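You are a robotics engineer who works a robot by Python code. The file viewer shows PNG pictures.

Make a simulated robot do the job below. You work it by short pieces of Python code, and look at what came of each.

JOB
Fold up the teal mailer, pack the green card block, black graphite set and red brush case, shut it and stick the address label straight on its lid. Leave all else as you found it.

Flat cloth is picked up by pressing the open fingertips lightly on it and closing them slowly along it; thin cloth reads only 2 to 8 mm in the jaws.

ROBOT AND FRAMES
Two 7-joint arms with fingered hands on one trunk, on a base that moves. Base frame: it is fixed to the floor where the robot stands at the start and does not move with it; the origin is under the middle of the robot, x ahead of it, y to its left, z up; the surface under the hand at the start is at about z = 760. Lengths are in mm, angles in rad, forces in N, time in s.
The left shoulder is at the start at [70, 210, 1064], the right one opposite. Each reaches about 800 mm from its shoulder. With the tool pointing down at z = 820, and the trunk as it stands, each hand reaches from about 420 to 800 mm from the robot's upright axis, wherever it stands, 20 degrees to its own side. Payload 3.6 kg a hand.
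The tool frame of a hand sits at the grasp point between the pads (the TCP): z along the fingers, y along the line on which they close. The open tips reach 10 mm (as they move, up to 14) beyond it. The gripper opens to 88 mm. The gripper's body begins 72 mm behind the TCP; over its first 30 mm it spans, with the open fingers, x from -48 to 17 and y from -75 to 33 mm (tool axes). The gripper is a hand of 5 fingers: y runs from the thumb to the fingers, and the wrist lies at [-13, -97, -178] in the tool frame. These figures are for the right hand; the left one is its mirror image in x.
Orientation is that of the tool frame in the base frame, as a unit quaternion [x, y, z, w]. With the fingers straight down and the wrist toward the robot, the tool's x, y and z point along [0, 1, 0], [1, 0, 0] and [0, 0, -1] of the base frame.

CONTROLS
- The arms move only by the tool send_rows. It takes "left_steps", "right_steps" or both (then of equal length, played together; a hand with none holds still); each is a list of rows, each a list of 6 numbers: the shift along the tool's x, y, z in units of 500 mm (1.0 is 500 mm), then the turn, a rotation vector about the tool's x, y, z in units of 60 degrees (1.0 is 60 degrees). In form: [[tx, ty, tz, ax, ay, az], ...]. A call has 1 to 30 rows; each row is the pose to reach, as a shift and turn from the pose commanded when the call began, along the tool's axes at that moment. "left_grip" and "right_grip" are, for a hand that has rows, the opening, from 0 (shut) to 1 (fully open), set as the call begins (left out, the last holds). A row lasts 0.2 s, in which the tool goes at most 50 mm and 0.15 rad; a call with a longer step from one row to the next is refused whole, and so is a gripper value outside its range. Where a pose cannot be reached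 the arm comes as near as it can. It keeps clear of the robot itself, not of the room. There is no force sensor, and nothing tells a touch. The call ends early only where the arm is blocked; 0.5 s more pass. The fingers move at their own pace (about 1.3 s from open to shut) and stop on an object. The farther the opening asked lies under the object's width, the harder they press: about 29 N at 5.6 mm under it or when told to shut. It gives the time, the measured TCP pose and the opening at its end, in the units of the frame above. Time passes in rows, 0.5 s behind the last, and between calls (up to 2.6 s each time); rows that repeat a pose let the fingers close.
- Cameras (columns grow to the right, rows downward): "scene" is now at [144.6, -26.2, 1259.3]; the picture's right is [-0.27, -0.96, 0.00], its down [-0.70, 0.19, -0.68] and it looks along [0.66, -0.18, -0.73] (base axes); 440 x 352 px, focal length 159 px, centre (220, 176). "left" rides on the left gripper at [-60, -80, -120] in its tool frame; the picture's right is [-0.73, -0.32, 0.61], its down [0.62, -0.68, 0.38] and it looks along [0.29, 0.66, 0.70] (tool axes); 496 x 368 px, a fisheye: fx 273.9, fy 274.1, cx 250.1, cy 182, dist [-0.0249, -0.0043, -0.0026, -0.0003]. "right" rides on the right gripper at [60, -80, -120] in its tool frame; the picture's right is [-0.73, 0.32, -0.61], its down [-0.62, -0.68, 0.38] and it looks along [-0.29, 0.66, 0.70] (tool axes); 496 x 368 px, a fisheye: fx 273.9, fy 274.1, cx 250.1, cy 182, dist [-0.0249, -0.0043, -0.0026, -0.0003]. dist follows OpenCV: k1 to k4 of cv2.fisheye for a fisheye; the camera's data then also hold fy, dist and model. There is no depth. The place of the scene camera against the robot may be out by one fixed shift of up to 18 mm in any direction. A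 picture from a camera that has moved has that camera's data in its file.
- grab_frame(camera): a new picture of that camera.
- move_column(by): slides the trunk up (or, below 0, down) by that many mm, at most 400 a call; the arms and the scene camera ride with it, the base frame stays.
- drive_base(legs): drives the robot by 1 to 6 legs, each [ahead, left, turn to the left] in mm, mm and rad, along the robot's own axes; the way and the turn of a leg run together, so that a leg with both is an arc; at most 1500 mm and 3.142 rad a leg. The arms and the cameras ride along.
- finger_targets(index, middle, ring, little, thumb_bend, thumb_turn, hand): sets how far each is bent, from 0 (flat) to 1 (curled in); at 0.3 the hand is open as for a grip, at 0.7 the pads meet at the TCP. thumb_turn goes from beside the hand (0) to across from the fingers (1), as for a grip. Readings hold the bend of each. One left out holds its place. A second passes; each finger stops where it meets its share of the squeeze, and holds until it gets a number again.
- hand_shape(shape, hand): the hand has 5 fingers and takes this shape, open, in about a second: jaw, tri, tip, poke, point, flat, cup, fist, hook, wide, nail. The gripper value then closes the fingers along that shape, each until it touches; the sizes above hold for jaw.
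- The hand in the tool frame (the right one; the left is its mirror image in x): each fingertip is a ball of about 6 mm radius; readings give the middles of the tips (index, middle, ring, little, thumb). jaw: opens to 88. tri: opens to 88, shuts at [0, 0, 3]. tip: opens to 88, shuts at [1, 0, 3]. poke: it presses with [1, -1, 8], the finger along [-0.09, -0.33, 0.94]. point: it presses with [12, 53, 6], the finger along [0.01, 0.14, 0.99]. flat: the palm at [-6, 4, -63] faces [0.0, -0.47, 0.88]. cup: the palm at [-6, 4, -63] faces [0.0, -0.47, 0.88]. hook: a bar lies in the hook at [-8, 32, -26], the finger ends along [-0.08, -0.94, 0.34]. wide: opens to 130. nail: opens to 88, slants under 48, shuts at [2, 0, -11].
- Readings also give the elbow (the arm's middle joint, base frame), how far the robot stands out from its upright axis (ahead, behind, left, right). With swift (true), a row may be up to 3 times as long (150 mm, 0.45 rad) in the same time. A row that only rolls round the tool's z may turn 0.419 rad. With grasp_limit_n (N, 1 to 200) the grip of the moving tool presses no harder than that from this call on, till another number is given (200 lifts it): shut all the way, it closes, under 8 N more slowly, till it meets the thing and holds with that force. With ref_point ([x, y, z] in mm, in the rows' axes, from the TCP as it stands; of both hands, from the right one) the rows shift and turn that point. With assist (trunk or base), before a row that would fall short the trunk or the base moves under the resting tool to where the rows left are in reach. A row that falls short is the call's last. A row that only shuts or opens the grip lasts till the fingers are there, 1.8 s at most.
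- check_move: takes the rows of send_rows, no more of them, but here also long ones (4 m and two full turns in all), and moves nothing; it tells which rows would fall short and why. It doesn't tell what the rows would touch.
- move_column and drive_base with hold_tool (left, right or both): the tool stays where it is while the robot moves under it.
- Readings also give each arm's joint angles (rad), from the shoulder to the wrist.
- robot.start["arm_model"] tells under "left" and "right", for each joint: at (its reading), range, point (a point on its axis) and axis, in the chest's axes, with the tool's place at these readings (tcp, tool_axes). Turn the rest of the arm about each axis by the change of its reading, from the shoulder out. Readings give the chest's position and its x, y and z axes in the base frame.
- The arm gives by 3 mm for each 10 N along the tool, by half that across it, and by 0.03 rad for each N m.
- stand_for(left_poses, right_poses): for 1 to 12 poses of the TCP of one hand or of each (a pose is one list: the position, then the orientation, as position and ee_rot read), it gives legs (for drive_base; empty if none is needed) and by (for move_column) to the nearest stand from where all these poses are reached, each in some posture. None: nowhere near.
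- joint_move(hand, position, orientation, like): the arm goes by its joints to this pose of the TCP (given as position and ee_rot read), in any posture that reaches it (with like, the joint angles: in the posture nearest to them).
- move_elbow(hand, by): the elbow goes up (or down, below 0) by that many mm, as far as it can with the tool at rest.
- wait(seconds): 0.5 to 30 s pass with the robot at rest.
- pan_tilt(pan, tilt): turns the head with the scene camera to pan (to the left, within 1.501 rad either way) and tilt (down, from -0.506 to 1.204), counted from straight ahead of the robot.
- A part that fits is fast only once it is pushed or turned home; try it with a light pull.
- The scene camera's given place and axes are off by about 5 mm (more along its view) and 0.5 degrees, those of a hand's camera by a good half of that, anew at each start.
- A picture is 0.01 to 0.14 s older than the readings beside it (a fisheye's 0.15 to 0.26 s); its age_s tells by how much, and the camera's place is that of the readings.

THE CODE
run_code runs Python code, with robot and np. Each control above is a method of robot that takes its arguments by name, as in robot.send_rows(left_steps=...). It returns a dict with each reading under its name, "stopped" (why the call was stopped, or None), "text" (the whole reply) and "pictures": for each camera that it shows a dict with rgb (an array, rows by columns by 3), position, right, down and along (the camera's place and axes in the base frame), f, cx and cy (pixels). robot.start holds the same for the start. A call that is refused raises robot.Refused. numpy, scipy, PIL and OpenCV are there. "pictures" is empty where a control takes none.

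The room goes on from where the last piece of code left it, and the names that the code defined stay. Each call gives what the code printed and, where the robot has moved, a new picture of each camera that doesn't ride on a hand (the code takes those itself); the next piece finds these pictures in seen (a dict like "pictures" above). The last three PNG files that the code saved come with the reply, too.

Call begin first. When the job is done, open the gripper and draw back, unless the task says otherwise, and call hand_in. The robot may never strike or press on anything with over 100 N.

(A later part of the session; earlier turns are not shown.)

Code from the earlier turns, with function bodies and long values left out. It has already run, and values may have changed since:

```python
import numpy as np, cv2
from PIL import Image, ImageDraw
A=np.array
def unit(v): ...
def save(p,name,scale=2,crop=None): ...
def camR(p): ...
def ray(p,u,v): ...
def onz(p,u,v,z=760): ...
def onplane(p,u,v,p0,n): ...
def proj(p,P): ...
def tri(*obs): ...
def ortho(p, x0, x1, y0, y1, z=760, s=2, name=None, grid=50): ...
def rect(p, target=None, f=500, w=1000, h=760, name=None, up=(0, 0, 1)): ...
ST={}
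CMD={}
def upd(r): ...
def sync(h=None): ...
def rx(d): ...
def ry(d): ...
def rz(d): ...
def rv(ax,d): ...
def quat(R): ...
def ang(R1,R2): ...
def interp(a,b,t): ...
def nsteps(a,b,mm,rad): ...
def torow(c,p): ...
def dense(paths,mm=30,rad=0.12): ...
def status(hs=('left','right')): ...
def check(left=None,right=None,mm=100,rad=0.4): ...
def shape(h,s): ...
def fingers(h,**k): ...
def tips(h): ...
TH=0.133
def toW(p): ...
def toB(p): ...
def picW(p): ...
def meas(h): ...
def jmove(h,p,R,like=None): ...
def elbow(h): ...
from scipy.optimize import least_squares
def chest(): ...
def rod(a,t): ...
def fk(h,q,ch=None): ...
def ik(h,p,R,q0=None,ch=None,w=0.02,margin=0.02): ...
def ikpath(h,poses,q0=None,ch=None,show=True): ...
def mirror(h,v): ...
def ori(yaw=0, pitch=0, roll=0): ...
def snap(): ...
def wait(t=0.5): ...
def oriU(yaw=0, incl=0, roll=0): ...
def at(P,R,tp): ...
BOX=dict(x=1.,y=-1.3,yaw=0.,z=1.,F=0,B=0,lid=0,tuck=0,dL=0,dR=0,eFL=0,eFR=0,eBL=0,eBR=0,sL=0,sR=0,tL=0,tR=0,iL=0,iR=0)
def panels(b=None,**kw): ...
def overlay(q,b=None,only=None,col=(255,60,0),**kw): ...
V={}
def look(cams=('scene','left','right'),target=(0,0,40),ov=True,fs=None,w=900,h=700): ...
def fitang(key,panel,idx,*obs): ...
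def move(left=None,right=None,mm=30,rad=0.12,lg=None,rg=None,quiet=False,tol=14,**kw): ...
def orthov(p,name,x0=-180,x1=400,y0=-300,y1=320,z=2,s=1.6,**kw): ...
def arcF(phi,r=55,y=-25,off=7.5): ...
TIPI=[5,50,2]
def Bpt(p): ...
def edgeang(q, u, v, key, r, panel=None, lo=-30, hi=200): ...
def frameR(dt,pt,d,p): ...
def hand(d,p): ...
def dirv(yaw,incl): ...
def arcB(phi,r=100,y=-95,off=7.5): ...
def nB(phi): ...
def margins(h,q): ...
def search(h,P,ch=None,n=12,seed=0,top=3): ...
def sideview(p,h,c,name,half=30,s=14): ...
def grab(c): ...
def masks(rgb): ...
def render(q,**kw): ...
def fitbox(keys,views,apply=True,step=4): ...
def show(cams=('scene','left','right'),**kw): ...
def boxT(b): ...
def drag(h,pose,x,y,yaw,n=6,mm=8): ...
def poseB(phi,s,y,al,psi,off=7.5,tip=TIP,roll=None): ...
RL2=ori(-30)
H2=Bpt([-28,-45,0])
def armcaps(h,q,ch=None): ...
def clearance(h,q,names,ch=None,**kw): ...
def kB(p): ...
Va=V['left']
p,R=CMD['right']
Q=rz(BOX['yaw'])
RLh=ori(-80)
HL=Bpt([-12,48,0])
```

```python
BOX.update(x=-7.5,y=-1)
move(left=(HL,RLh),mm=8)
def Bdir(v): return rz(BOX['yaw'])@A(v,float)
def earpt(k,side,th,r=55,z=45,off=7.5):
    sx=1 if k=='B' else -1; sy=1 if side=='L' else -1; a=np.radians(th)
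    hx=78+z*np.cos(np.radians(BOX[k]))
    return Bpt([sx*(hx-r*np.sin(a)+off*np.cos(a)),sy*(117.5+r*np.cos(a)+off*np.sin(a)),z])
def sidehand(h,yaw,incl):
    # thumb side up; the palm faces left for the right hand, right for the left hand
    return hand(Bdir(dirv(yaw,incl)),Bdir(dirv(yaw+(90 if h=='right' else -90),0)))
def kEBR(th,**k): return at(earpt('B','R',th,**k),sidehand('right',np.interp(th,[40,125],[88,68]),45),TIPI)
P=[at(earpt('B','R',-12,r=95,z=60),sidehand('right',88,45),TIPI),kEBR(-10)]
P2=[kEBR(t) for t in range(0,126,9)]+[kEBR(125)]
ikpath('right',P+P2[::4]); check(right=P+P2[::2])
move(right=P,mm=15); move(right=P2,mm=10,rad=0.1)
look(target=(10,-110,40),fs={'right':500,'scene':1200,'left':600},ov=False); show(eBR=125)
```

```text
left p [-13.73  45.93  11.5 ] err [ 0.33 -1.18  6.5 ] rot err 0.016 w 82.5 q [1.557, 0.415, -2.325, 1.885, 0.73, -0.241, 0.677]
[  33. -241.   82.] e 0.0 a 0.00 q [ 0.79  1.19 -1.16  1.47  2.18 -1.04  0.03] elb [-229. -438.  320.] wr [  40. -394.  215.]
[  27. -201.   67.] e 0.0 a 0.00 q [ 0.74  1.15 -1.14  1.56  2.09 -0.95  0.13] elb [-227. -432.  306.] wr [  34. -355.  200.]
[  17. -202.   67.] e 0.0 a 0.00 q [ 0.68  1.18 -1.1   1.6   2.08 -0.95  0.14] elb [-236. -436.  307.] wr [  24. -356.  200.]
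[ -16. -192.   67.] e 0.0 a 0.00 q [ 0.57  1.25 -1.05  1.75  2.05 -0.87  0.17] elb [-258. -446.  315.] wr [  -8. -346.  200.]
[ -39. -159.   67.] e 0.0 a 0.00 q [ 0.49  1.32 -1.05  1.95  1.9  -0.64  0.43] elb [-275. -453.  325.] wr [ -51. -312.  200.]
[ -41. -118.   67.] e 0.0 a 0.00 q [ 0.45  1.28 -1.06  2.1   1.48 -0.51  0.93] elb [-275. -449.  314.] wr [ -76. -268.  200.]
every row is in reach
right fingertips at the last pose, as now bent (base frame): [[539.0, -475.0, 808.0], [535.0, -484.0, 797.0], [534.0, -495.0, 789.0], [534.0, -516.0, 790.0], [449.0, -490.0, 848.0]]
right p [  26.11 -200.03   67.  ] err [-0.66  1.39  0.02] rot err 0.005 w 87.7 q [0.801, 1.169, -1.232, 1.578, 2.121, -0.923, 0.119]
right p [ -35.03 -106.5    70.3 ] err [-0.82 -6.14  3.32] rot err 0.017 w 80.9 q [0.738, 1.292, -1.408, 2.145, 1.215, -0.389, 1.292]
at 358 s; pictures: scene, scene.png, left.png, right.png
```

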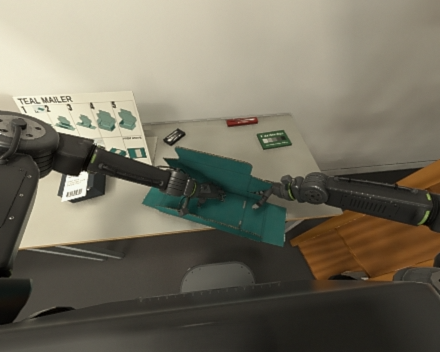

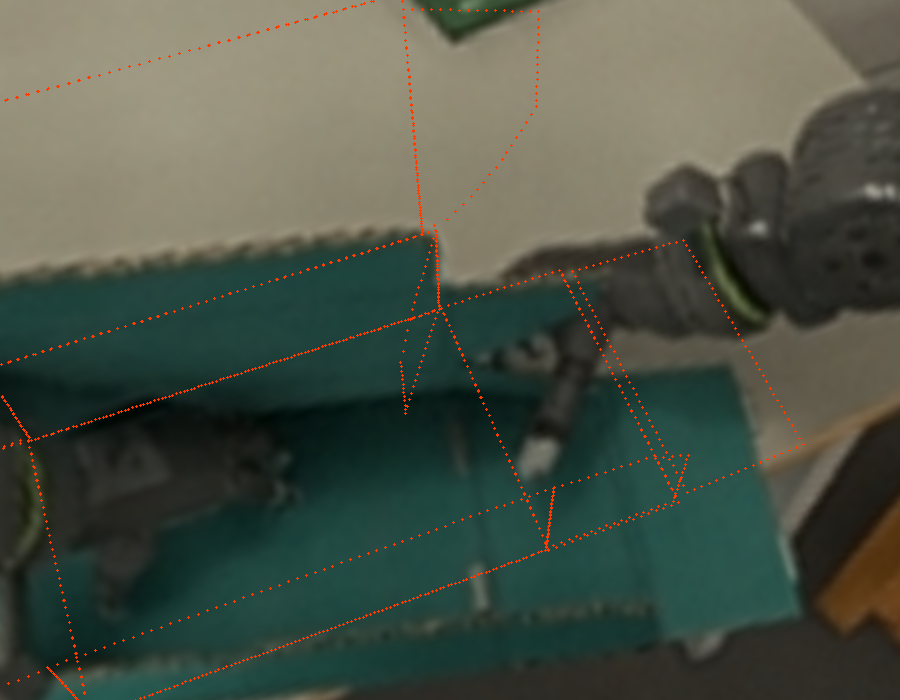

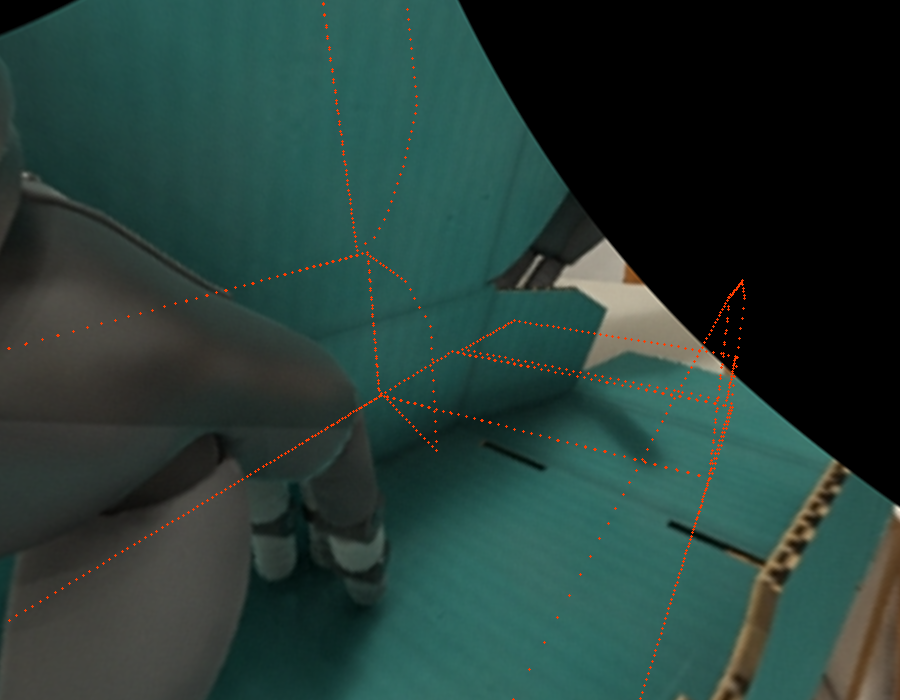

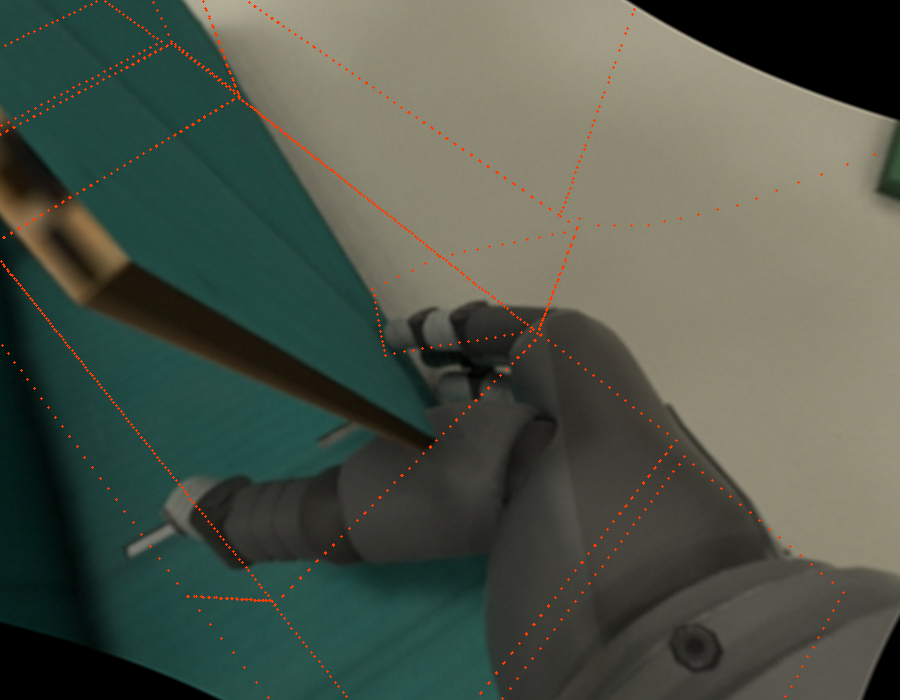

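```python
status(); print(tips('left'),tips('right'))
p,R=CMD['right']
move(right=[(p+A([12,-20,0]),R),(p+A([15,-70,8]),R),(p+A([10,-140,40]),R)],mm=12)
look(target=(-10,-60,60),fs={'right':420,'scene':900,'left':420},ov=False)
BOX.update(x=-25,y=-5,yaw=-27,eBR=10); fitbox(['x','y','yaw','B','lid','F','eBR'],[V['scene'],V['left'],V['right']]); show()
```

```text
left p [-13.58  43.28  12.4 ] err [ 0.48 -3.82  7.4 ] rot err 0.029 w 79.8 q [1.559, 0.426, -2.323, 1.892, 0.723, -0.232, 0.674]
right p [ -35.03 -106.5    70.3 ] err [-0.82 -6.14  3.32] rot err 0.017 w 80.9 q [0.738, 1.292, -1.408, 2.145, 1.215, -0.389, 1.292]
[[-10.31  -6.93  11.73]
 [  3.82   0.57  11.42]
 [ 17.56  -2.16  14.36]
 [ 30.37   2.9   29.5 ]
 [-22.67  92.69   9.41]] [[   3.58 -100.42   54.05]
 [   5.51 -108.85   42.62]
 [   4.24 -121.42   32.47]
 [   0.11 -141.85   33.36]
 [ -80.53 -105.4    90.04]]
right p [ -24.64 -239.24  106.8 ] err [-0.43  1.11 -0.18] rot err 0.004 w 83.6 q [0.723, 1.566, -1.286, 1.962, 2.217, -0.555, 0.297]
{'x': -33.9, 'y': 18.0, 'yaw': -22.5, 'B': 99.3, 'lid': 1.6, 'F': 90.6, 'eBR': -5.0} 25967
at 365 s; pictures: scene, scene.png, left.png, right.png
```

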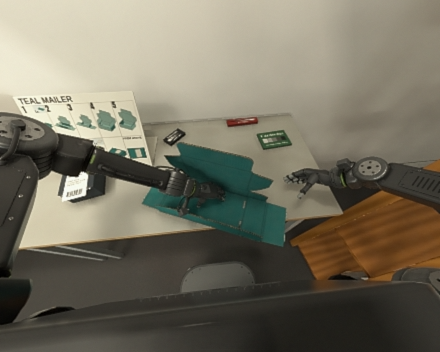

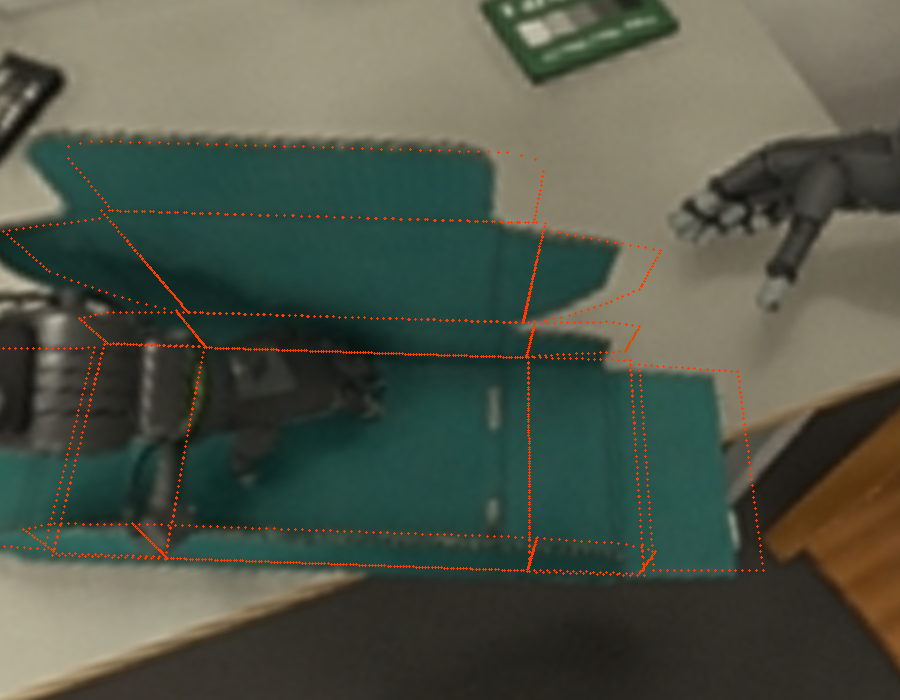

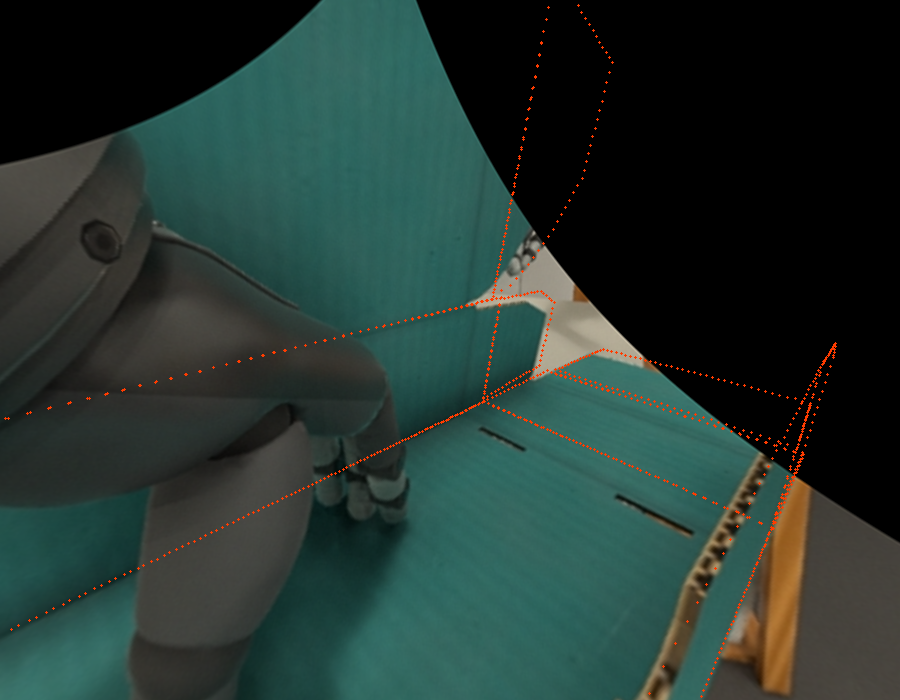

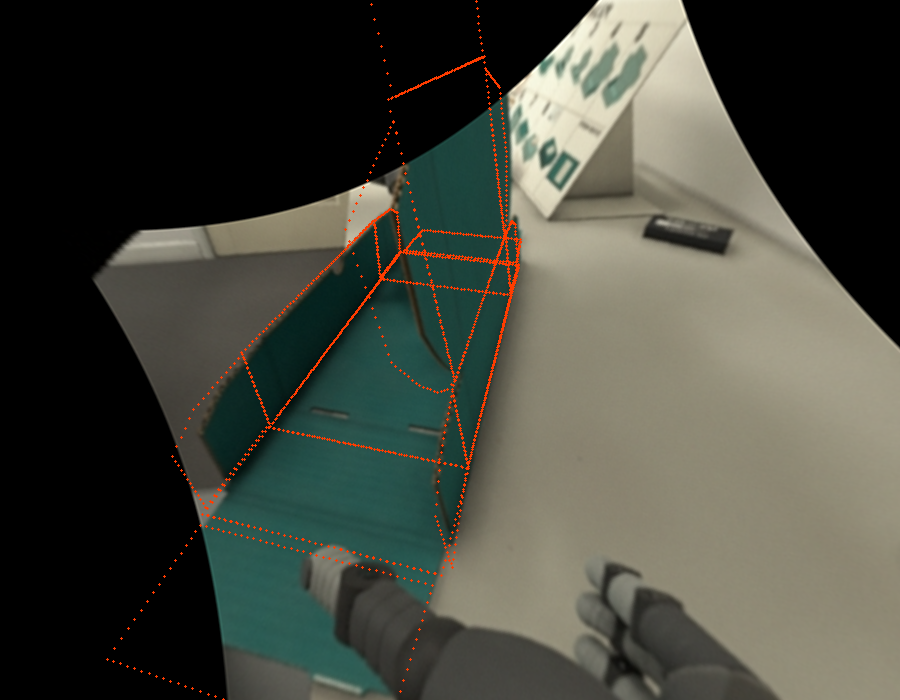

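```python
BOX.update(x=-27,y=40,yaw=-22.5,eBR=0,B=98,lid=0,F=91)
fitbox(['x','y','yaw'],[V['scene'],V['left'],V['right']],step=3)
fitbox(['x','y','yaw','B','lid','F','eBR','dR'],[V['scene'],V['left'],V['right']],step=2); show()
```

```text
{'x': -28.8, 'y': 36.3, 'yaw': -22.8} 125699
{'x': -30.5, 'y': 35.9, 'yaw': -23.7, 'B': 98.5, 'lid': 0.0, 'F': 94.1, 'eBR': -0.4, 'dR': -7.4} 123644
at 365 s; pictures: scene.png, left.png, right.png
```

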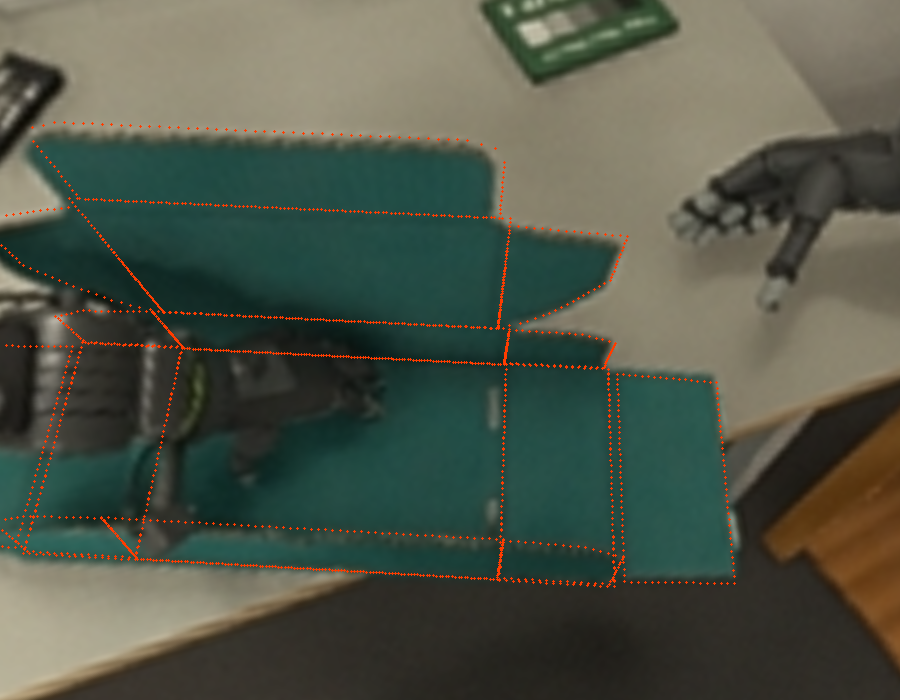

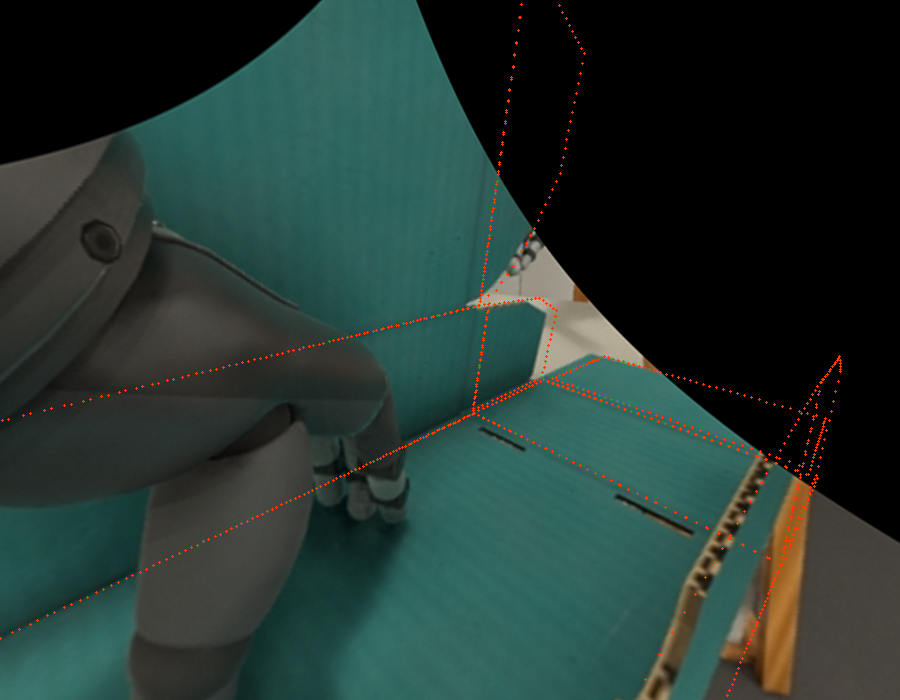

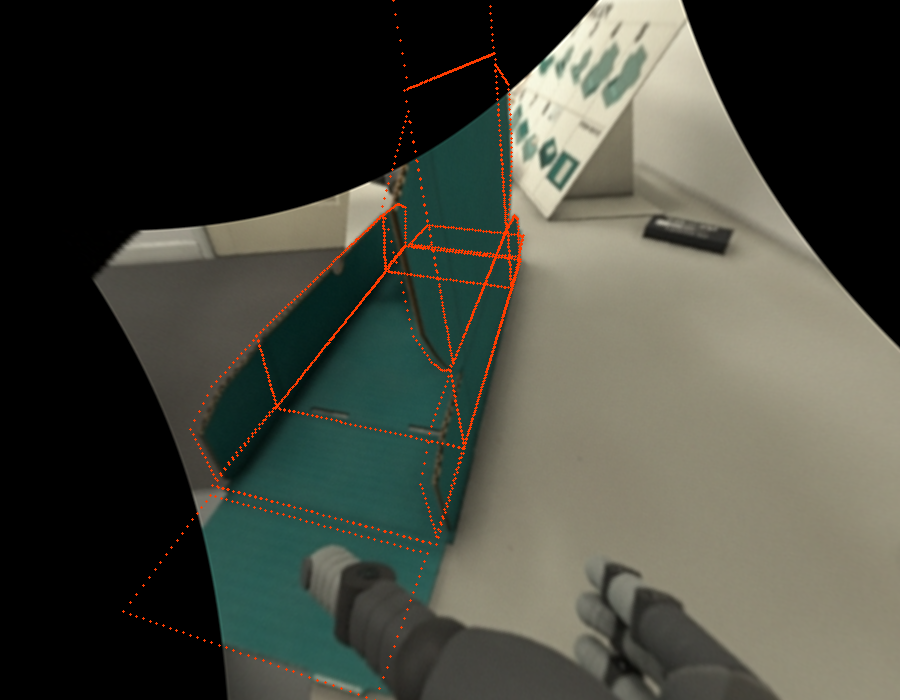

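```python
lib9=r'''
def ppt(panel,st,**kw):
    b=dict(BOX); b.update(kw)
    if panel=='base':
        Rb=rz(b['yaw'])@ry(b.get('pitch',0))@rx(b.get('roll',0)); return A([b['x'],b['y'],b['z']])+Rb@A([st[0],st[1],st[2] if len(st)>2 else 1.3])
    F=panels(b)[1][panel]; return F[0]+F[1]*st[0]+F[2]*st[1]+(F[3]*st[2] if len(st)>2 else 0)
def mfit(keys,obs,apply=True):
    def f(x):
        kw=dict(zip(keys,x)); r=[]
        for ob in obs:
            q=V[ob[0]] if isinstance(ob[0],str) else ob[0]; d=ray(q,ob[1],ob[2]); o=q['position']; X=ppt(ob[3],ob[4],**kw)
            if len(ob)==5: r+=list((X-o)-d*((X-o)@d))
            else:
                Y=ppt(ob[3],ob[5],**kw); r.append((X-o)@unit(np.cross(d,Y-X)))
        return A(r)
    s=least_squares(f,[BOX.get(k,0) for k in keys]); out={k:round(float(v),1) for k,v in zip(keys,s.x)}
    print(out,'rms %.1f max %.1f'%(np.sqrt(np.mean(s.fun**2)),np.abs(s.fun).max()))
    if apply: BOX.update(out)
def render(q,**kw):
    h,w=q['rgb'].shape[:2]; m=np.zeros((h,w),np.uint8)
    for k,pl in panels(**kw)[0].items():
        c=(pl-q['position'])@q['along']-12; out=[]
        for i in range(len(pl)):
            j=(i+1)%len(pl)
            if c[i]>0: out.append(pl[i])
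            if c[i]*c[j]<0: out.append(pl[i]+(pl[j]-pl[i])*c[i]/(c[i]-c[j]))
        if len(out)<3: continue
        uv=proj(q,A(out)); cv2.fillPoly(m,[np.round(uv*16).astype(np.int32)],255,cv2.LINE_AA,4)
    return m
'''
open('/workdir/runs/start0/lib9.py','w').write(lib9); exec(lib9)
mfit(['x','y','yaw','B','F'],[('left',481,430,'base',(57,-114)),('left',524,449,'base',(26,-114)),('left',616,496,'base',(-26,-114)),('left',692,532,'base',(-57,-114)),
 ('right',311,410,'base',(-57,-114)),('right',349,416,'base',(-26,-114)),('left',604,350,'iR',(71,72)),('scene',733,574,'iR',(71,-72)),
 ('left',468,304,'B',(73,-110)),('left',725,520,'F',(73,-110),(73,110)),('right',300,300,'F',(73,-110),(73,110))])
fitbox(['lid','dR','eBR','eFR'],[V['scene'],V['left'],V['right']],step=2); show()
```

```text
{'x': -21.7, 'y': 33.5, 'yaw': -24.6, 'B': 98.2, 'F': 89.8} rms 1.9 max 4.3
{'lid': 4.3, 'dR': -6.5, 'eBR': -0.3, 'eFR': 1.9} 20594
at 365 s; pictures: scene.png, left.png, right.png
```

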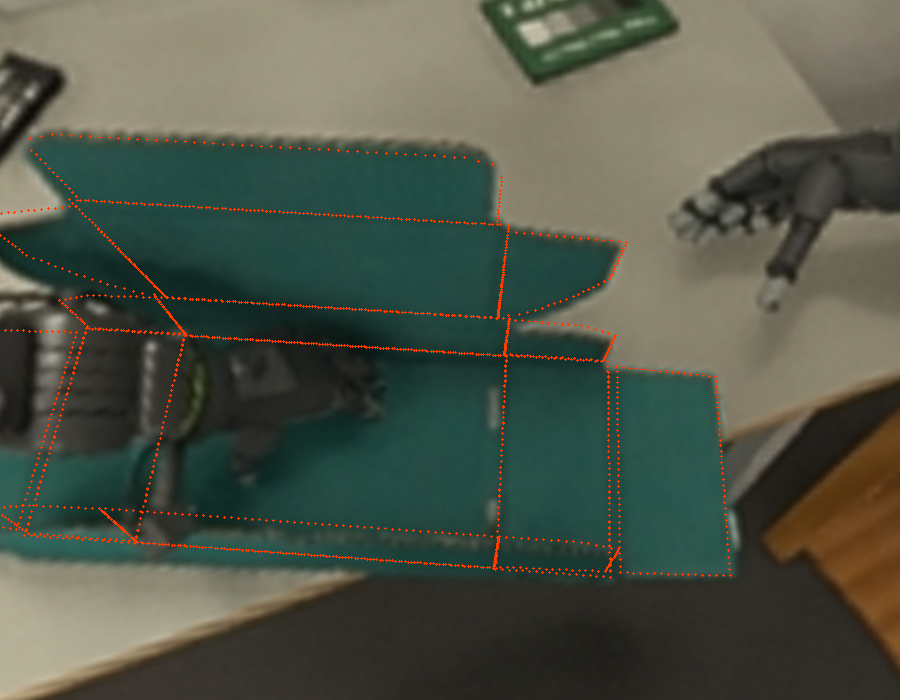

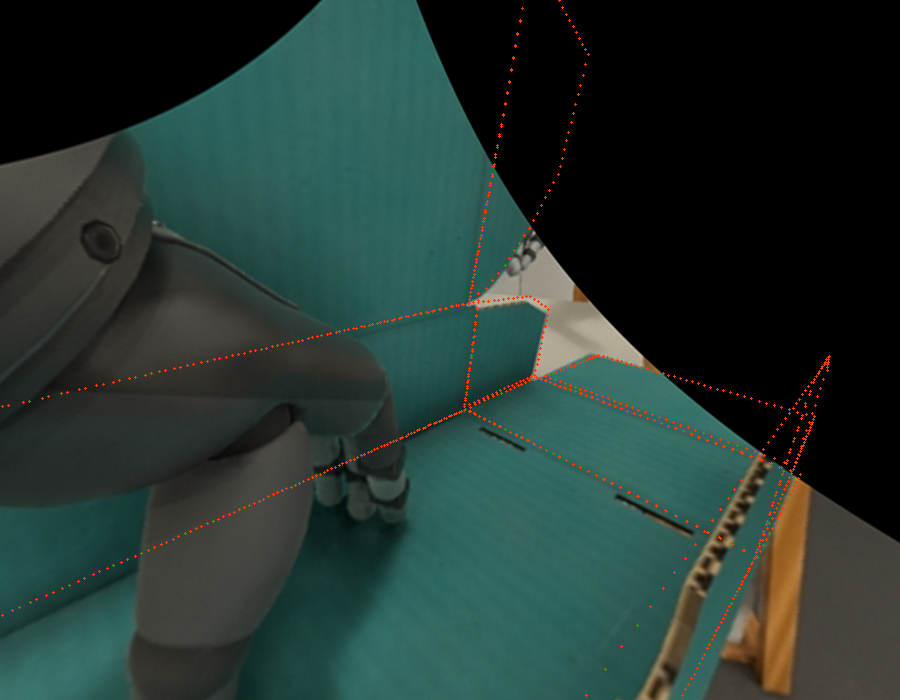

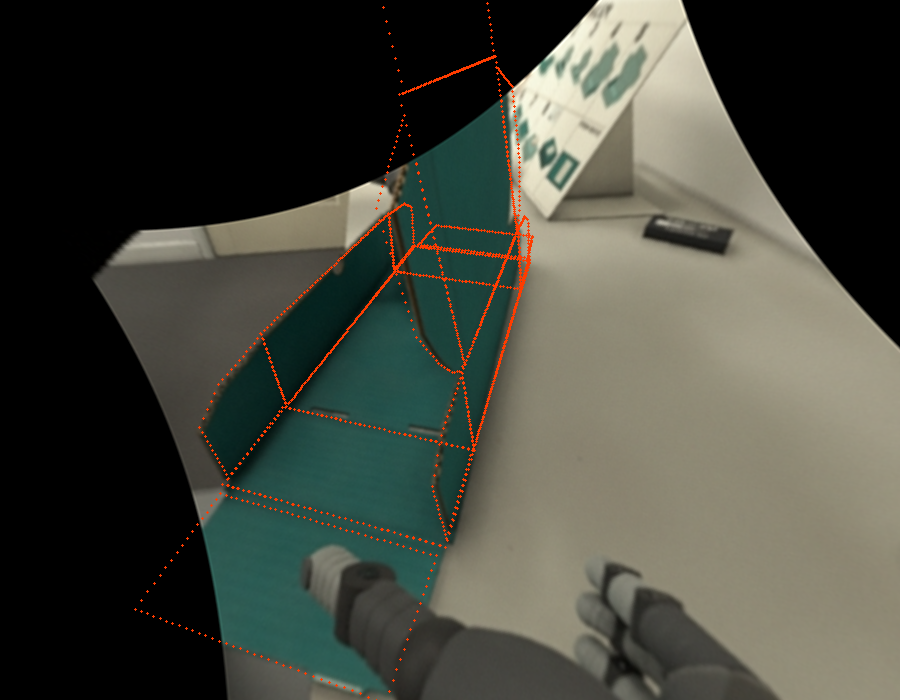

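```python
BOX.update(x=-25,y=35,yaw=-22.7,B=98,lid=2,F=91,eBR=0,eFR=0,dR=-3)
p,R=CMD['left']; move(left=(p+A([0,0,22]),R),mm=10)
RLh=ori(-90); HL=Bpt([-22,12,0]); HL[2]=2.5
move(left=[(HL+A([0,0,25]),RLh)],mm=15); move(left=(HL,RLh),mm=6); print(tips('left'))
def kback(phi,s=140,y=-82): return at(arcB(phi,s,y,-7.5),sidehand('right',52,25),TIPI)
P=[at(Bpt([10,-200,150]),sidehand('right',60,30),TIPI),kback(112)]
P2=[kback(p) for p in range(104,47,-4)]
ikpath('right',P+P2[::5]); check(right=P+P2[::3])
move(right=P,mm=20); move(right=P2,mm=10)
look(('scene','left'),target=(40,-40,60),fs={'right':420,'scene':900,'left':420},ov=False); Va=V['left']; Image.fromarray(overlay(Va,B=56,lid=-16)).save('a.png')
move(right=[kback(p) for p in (60,75,90,105)],mm=20)
look(('scene','left'),target=(10,-40,60),fs={'right':420,'scene':900,'left':420},ov=False); show(('scene','left'),B=88,lid=0)
```

```text
left p [-12.89  45.41  26.9 ] err [ 1.17 -1.69 -0.1 ] rot err 0.006 w 82.9 q [1.632, 0.401, -2.351, 1.929, 0.785, -0.251, 0.686]
left p [-38.63  53.6   27.3 ] err [ 2.03 -0.96 -0.2 ] rot err 0.007 w 82.9 q [1.71, 0.347, -2.466, 1.969, 0.794, -0.122, 0.6]
left p [-38.89  53.93  10.2 ] err [ 1.77 -0.63  7.7 ] rot err 0.025 w 80.7 q [1.628, 0.372, -2.438, 1.92, 0.75, -0.113, 0.576]
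[[-44.42   3.93   9.28]
 [-30.82   4.77   9.58]
 [-16.15   3.75  11.93]
 [ -2.66   6.42  27.09]
 [-38.23 104.8    8.05]]
[-140. -141.  165.] e 21.0 a 0.11 q [ 1.63  2.02 -2.55  2.49  2.84 -0.05 -0.5 ] elb [-455. -444.  377.] wr [-251. -301.  224.]
[-85. -29. 139.] e 15.2 a 0.06 q [ 0.98  1.08 -2.14  2.49  2.32  1.08  0.18] elb [-207. -421.  303.] wr [-227. -152.  188.]
[-69. -36. 146.] e 14.2 a 0.05 q [ 1.04  1.12 -2.11  2.49  2.39  1.    0.18] elb [-210. -427.  317.] wr [-209. -160.  198.]
[-24. -55. 152.] e 0.0 a 0.00 q [ 1.09  1.21 -1.96  2.49  2.65  0.88  0.06] elb [-223. -439.  336.] wr [-172. -173.  225.]
[ 20. -73. 141.] e 0.0 a 0.00 q [ 1.19  1.2  -1.99  2.35  2.67  0.73  0.14] elb [-214. -438.  347.] wr [-128. -191.  214.]
right hand would fall short: row 2, 3, 4, 5, 6, 7 (row 2: joint 4 at its end (1 is at the shoulder); short by 41.0 mm and 0.122 rad; another posture of the arm reaches the last pose; with assist the robot looks for a place from which the rows are in reach)
right fingertips at the last pose, as now bent (base frame): [[609.0, -468.0, 883.0], [604.0, -471.0, 869.0], [599.0, -477.0, 858.0], [589.0, -494.0, 853.0], [515.0, -439.0, 904.0]]
NOTE ['right hand out of reach, approached as far as the arm can: row 7 (row 7: joint 4 at its end (1 is at the shoulder); short by 4.0 mm and 0.017 rad)']
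STOPPED: None ['right']
right p [-112.22 -165.38  151.6 ] err [ -26.84 -136.05   12.68] rot err 0.290 w 83.6 q [0.97, 1.845, -1.848, 2.51, 2.365, 0.086, 0.148]
Traceback (most recent call last):
  File "code59", line 10, in <module>
    move(right=P,mm=20); move(right=P2,mm=10)
    ~~~~^^^^^^^^^^^^^^^
RuntimeError: move fell short
at 373 s; pictures: scene
```

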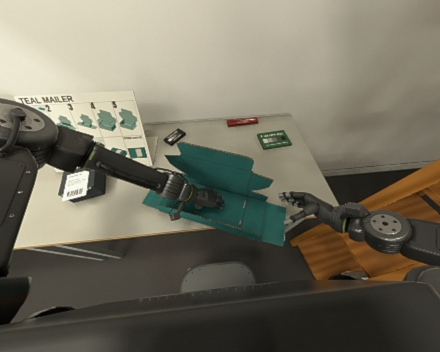

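```python
lib10=r'''
_move=move
def reach(left=None,right=None,verbose=True):
    paths={h:(p if isinstance(p,list) else [p]) for h,p in (('left',left),('right',right)) if p is not None}
    D=dense(paths,40,0.15); n=len(next(iter(D.values()))); idx=np.unique(np.linspace(0,n-1,min(n,30)).round().astype(int))
    r=robot.check_move(**{h+'_steps':[torow(CMD[h],D[h][i]) for i in idx] for h in D})
    ok='every row is in reach' in r['text']
    if not ok and verbose: print(r['text'].split('\nleft fing')[0].split('\nright fing')[0])
    return ok
def move(left=None,right=None,force=False,**kw):
    if not force and not reach(left,right): raise RuntimeError('not in reach; nothing moved')
    return _move(left,right,**kw)
def drive(legs,hold=None):
    kw=dict(hold_tool=hold) if hold else {}
    r=upd(robot.drive_base(legs=legs,**kw)); print('drive',r['stopped'],'chest',chest()[0],'heading %.1f'%np.degrees(r['robot x, y, heading'][2]-TH)); sync()
def column(by,hold=None):
    kw=dict(hold_tool=hold) if hold else {}
    r=upd(robot.move_column(by=by,**kw)); print('column',r['stopped'],'chest',chest()[0]); sync()
'''
open('/workdir/runs/start0/lib10.py','w').write(lib10); exec(lib10)
move(left=(HL+A([0,0,25]),RLh),mm=10)
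drive([[-130,20,0]],'both'); status()
upd(robot.pan_tilt(pan=0,tilt=0.95))
move(left=(HL+A([0,0,22]),RLh)); move(left=(HL,RLh),mm=6)
move(right=P,mm=20); move(right=P2,mm=10)
look(('scene','left'),target=(40,-40,60),fs={'right':420,'scene':1000,'left':420},ov=False); Va=V['left']; Image.fromarray(overlay(Va,B=56,lid=-16)).save('a.png')
move(right=[kback(p) for p in (60,75,90,105)],mm=20)
look(('scene','left'),target=(10,-40,60),fs={'right':420,'scene':1000,'left':420},ov=False); show(('scene','left'),B=88,lid=0)
```

```text
left p [-40.6   53.96  27.3 ] err [ 0.06 -0.6  -0.2 ] rot err 0.007 w 86.0 q [1.709, 0.346, -2.464, 1.969, 0.796, -0.124, 0.599]
drive None chest [-428.78   52.12  406.7 ] heading -0.1
left p [-38.27  52.54  25.  ] err [0. 0. 0.] rot err 0.000 w 86.0 q [1.772, 0.237, -2.553, 1.855, 0.857, 0.021, 0.63]
right p [-110.51 -168.43  149.8 ] err [0. 0. 0.] rot err 0.000 w 83.6 q [0.801, 1.777, -1.611, 2.447, 2.482, 0.079, 0.119]
left p [-42.26  55.9   25.7 ] err [-1.6   1.34  1.2 ] rot err 0.004 w 86.0 q [1.761, 0.258, -2.545, 1.866, 0.848, 0.012, 0.62]
left p [-42.07  55.07  10.5 ] err [-1.4  0.5  8. ] rot err 0.020 w 84.9 q [1.691, 0.278, -2.52, 1.824, 0.82, 0.01, 0.593]
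right hand would fall short: row 1, 2, 3, 4, 5, 6 (row 1: joint 4 at its end (1 is at the shoulder); short by 5.0 mm and 0.017 rad; the last pose is in reach with the trunk moved by 50.0 mm; with assist the robot looks for a place from which the rows are in reach)
Traceback (most recent call last):
  File "code60", line 26, in <module>
    move(right=P,mm=20); move(right=P2,mm=10)
    ~~~~^^^^^^^^^^^^^^^
RuntimeError: not in reach; nothing moved
at 380 s; pictures: scene
```

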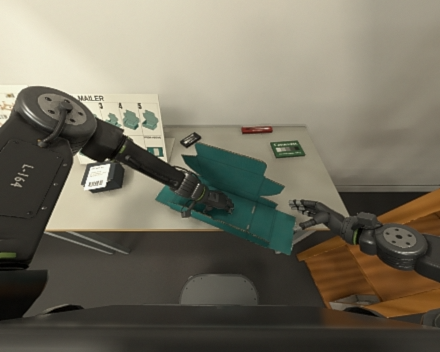

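```python
move(left=[(HL+A([0,0,40]),RLh),(HL+A([-5,10,115]),ori(-80))],mm=15)
drive([[-115,20,0]]); status(); print(elbow('left'),elbow('right'))
look(target=(-20,0,60),fs={'right':420,'scene':1000,'left':420})
```

```text
left p [-45.92  66.27 119.6 ] err [-0.25  1.71  2.1 ] rot err 0.007 w 83.4 q [2.009, 0.4, -2.475, 2.129, 0.948, -0.148, 0.735]
drive None chest [-543.93   72.17  406.6 ] heading -0.2
left p [-161.1    87.64  118.6 ] err [0. 0. 0.] rot err 0.000 w 83.4 q [2.012, 0.393, -2.482, 2.126, 0.956, -0.138, 0.737]
right p [-224.02 -146.59  150.2 ] err [0. 0. 0.] rot err 0.000 w 83.6 q [0.805, 1.777, -1.614, 2.445, 2.482, 0.079, 0.12]
[-205.57  383.45  511.2 ] [-500.93 -445.    429.8 ]
at 384 s; pictures: scene, scene.png, left.png, right.png
```

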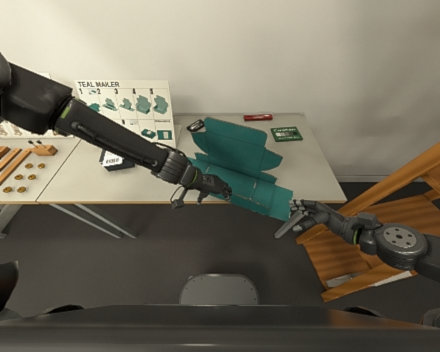

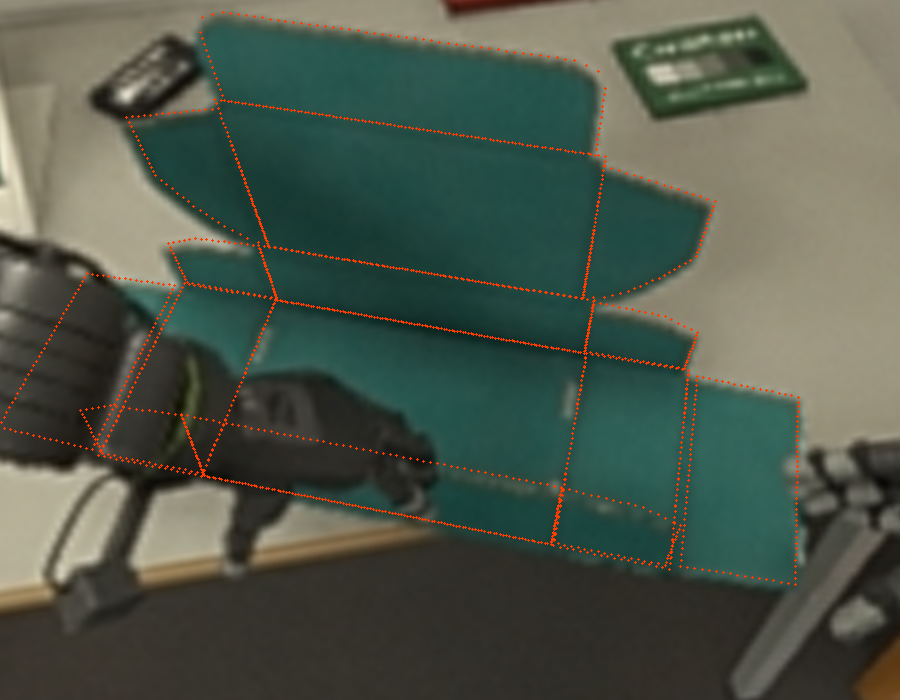

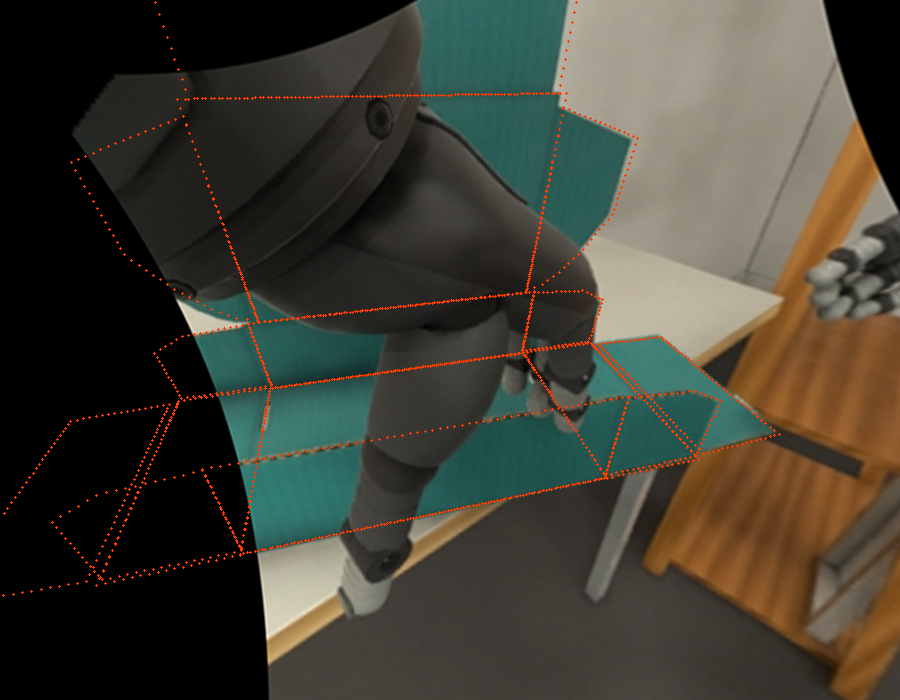

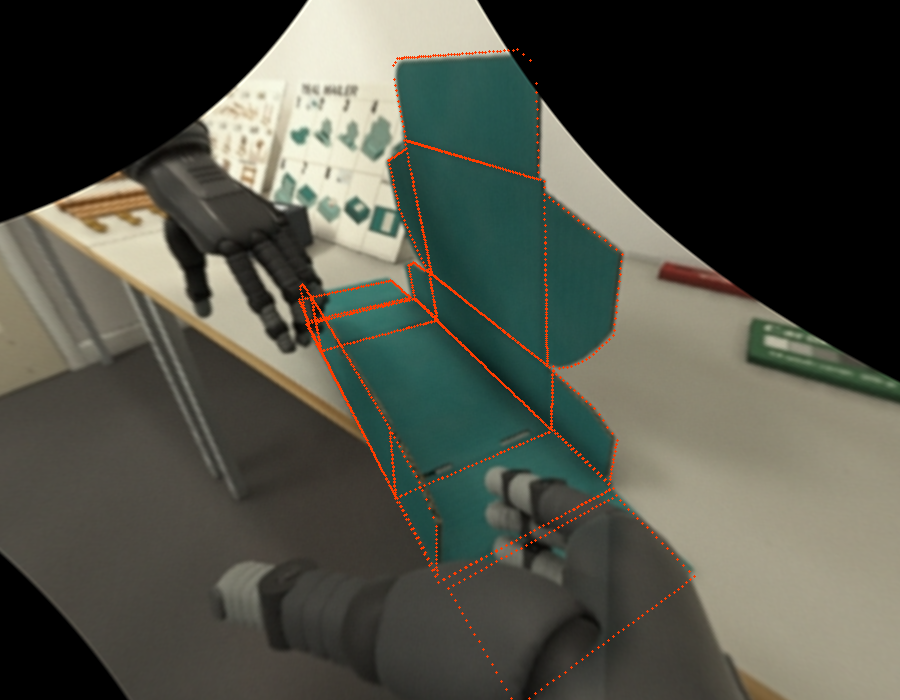

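```python
RLh=ori(-85)
move(left=[(HL+A([-10,5,112]),RLh),(HL+A([0,0,25]),RLh)],mm=20); move(left=(HL,RLh),mm=6)
move(right=P,mm=20); move(right=P2,mm=10)
look(('scene','left'),target=(40,-40,60),fs={'right':420,'scene':1000,'left':420},ov=False); Va=V['left']; Image.fromarray(overlay(Va,B=56,lid=-16)).save('a.png')
move(right=[kback(p) for p in (60,75,90,105)],mm=20)
look(('scene','left'),target=(10,-40,60),fs={'right':420,'scene':1000,'left':420},ov=False); show(('scene','left'),B=88,lid=0)
```

```text
left p [-41.71  54.01  27.6 ] err [-1.04 -0.55  0.1 ] rot err 0.004 w 82.9 q [1.122, 0.407, -1.548, 1.375, 1.58, -0.789, -0.668]
left p [-41.81  53.21  10.2 ] err [-1.15 -1.35  7.7 ] rot err 0.023 w 82.2 q [1.079, 0.389, -1.534, 1.325, 1.592, -0.759, -0.73]
right hand would fall short: row 7 (row 7: joint 1, 2 at its end (1 is at the shoulder); short by 28.0 mm and 0.035 rad; another posture of the arm reaches the last pose; with assist the robot looks for a place from which the rows are in reach)
Traceback (most recent call last):
  File "code62", line 4, in <module>
    move(right=P,mm=20); move(right=P2,mm=10)
    ~~~~^^^^^^^^^^^^^^^
RuntimeError: not in reach; nothing moved
at 390 s; pictures: scene
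```

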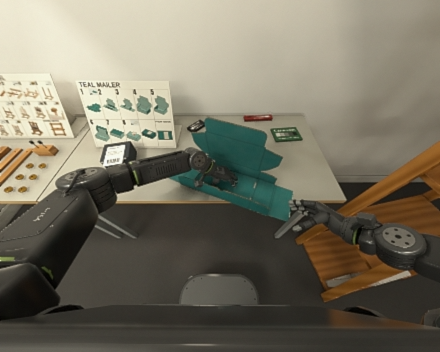

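```python
PT=A([12,54,0.])
def bori(yaw=0,pitch=0,roll=0): return rz(BOX['yaw'])@ori(yaw,pitch,roll)
def kback(phi,s=135,y=-85): return at(arcB(phi,s,y,-7.5),bori(42,35),PT)
def kE(k,side,th,r=58,z=11,**kw):
    sg=1 if side=='R' else -1
    yaw=np.interp(th,[70,125],[88,50]) if k=='B' else np.interp(th,[0,90],[25,80])
    return at(earpt(k,side,th,r=r,z=z,**kw),bori(sg*yaw,8),mirror('right' if side=='R' else 'left',PT))
P=[at(Bpt([0,-200,150]),bori(50,25),PT),kback(112)]
P2=[kback(p) for p in range(104,47,-4)]
out=search('right',P+P2[::7]+[at(Bpt([60,-230,90]),bori(85,10),PT)]+[kE('B','R',t) for t in(0,60,125)]+[kE('F','R',t) for t in(125,60,0)],n=14)
```

```text
margin 0.13
    [ 0.34  1.59 -1.01  2.34 -0.37 -0.35  1.64] elb [-461. -446.  397.] wr [-279. -269.  250.]
    [ 0.39  1.03 -1.08  2.19 -0.46 -0.73  1.44] elb [-400. -389.  248.] wr [-244. -149.  184.]
    [ 0.43  1.04 -1.07  2.16 -0.4  -0.69  1.42] elb [-393. -389.  252.] wr [-227. -156.  191.]
    [ 0.57  1.01 -1.08  1.96 -0.26 -0.54  1.37] elb [-368. -384.  260.] wr [-167. -181.  195.]
    [ 0.64  0.9  -1.08  1.67 -0.26 -0.35  1.36] elb [-345. -363.  248.] wr [-112. -204.  167.]
    [ 0.96  1.29 -1.35  1.59 -0.9   0.75  1.86] elb [-386. -426.  350.] wr [-120. -371.  242.]
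    [ 0.93  0.99 -1.39  1.27 -0.93  0.75  1.76] elb [-323. -379.  298.] wr [ -66. -328.  169.]
    [ 0.93  1.07 -1.47  1.55 -1.06  0.58  1.96] elb [-341. -394.  307.] wr [-107. -286.  169.]
    [ 1.25  0.95 -2.02  1.95  0.11 -0.59  1.42] elb [-295. -373.  334.] wr [-181. -160.  169.]
    [ 1.49  0.92 -2.3   1.85  0.37 -0.07  0.92] elb [-280. -369.  372.] wr [-157. -198.  169.]
    [ 1.04  1.23 -1.85  2.07  0.19 -0.37  1.01] elb [-373. -418.  336.] wr [-233. -223.  169.]
    [ 0.24  1.07 -1.26  2.38 -0.28 -1.23  1.48] elb [-432. -395.  244.] wr [-344. -126.  169.]
at 390 s; pictures: none, as the robot has not moved
```

```python
shape('right','point')
p0=(A([-130,-190,210.]),bori(55,20))
q,e,a,pts=ik('right',*p0,q0=out[0][1][0]); print(q,e,pts[3])
jmove('right',*p0,like=q); print(ST['right_fingertips'])
move(right=P,mm=20); move(right=P2,mm=10)
look(('scene','left'),target=(40,-40,60),fs={'right':420,'scene':1000,'left':420},ov=False); Va=V['left']; Image.fromarray(overlay(Va,B=56,lid=-16)).save('a.png')
move(right=[kback(p) for p in (60,75,90,105)],mm=20)
look(('scene','left'),target=(10,-40,60),fs={'right':420,'scene':1000,'left':420},ov=False); show(('scene','left'),B=88,lid=0)
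```

```text
right point [0.27, 0.98, 0.97, 0.95, 0.99, 0.58] [[11.0, 51.6, 1.4], [-7.3, -5.5, -45.9], [-21.1, -7.9, -48.6], [-30.9, -9.0, -49.0], [16.0, 27.7, -22.6]]
[-0.03  1.9  -0.41  2.37  0.2  -0.17  1.39] 0.007039678668124331 [-452.24 -432.13  494.9 ]
right p [-128.98 -191.08  209.2 ] err [ 1.02 -1.08 -0.8 ] rot err 0.005 w 0.0 q [0.01, 1.895, -0.452, 2.381, 0.187, -0.168, 1.398]
[[11.9, 50.1, 2.3], [-8.2, -6.2, -48.5], [-20.7, -9.4, -53.8], [-31.7, -8.4, -56.1], [14.5, 25.8, -23.0]]
right p [-76.7  -77.82  93.7 ] err [-0.   -0.55 -0.69] rot err 0.005 w 0.0 q [0.262, 0.993, -0.932, 2.196, -0.419, -0.698, 1.332]
right p [  54.63 -133.12   76.8 ] err [ 0.06 -0.95 -0.57] rot err 0.003 w 80.4 q [0.552, 0.876, -0.956, 1.676, -0.154, -0.339, 1.19]
right p [-61.38 -82.49  99.4 ] err [ 1.16  0.69 -1.09] rot err 0.005 w 80.4 q [0.298, 0.998, -0.916, 2.173, -0.356, -0.675, 1.302]
at 411 s; pictures: scene, a.png, scene.png, left.png
```

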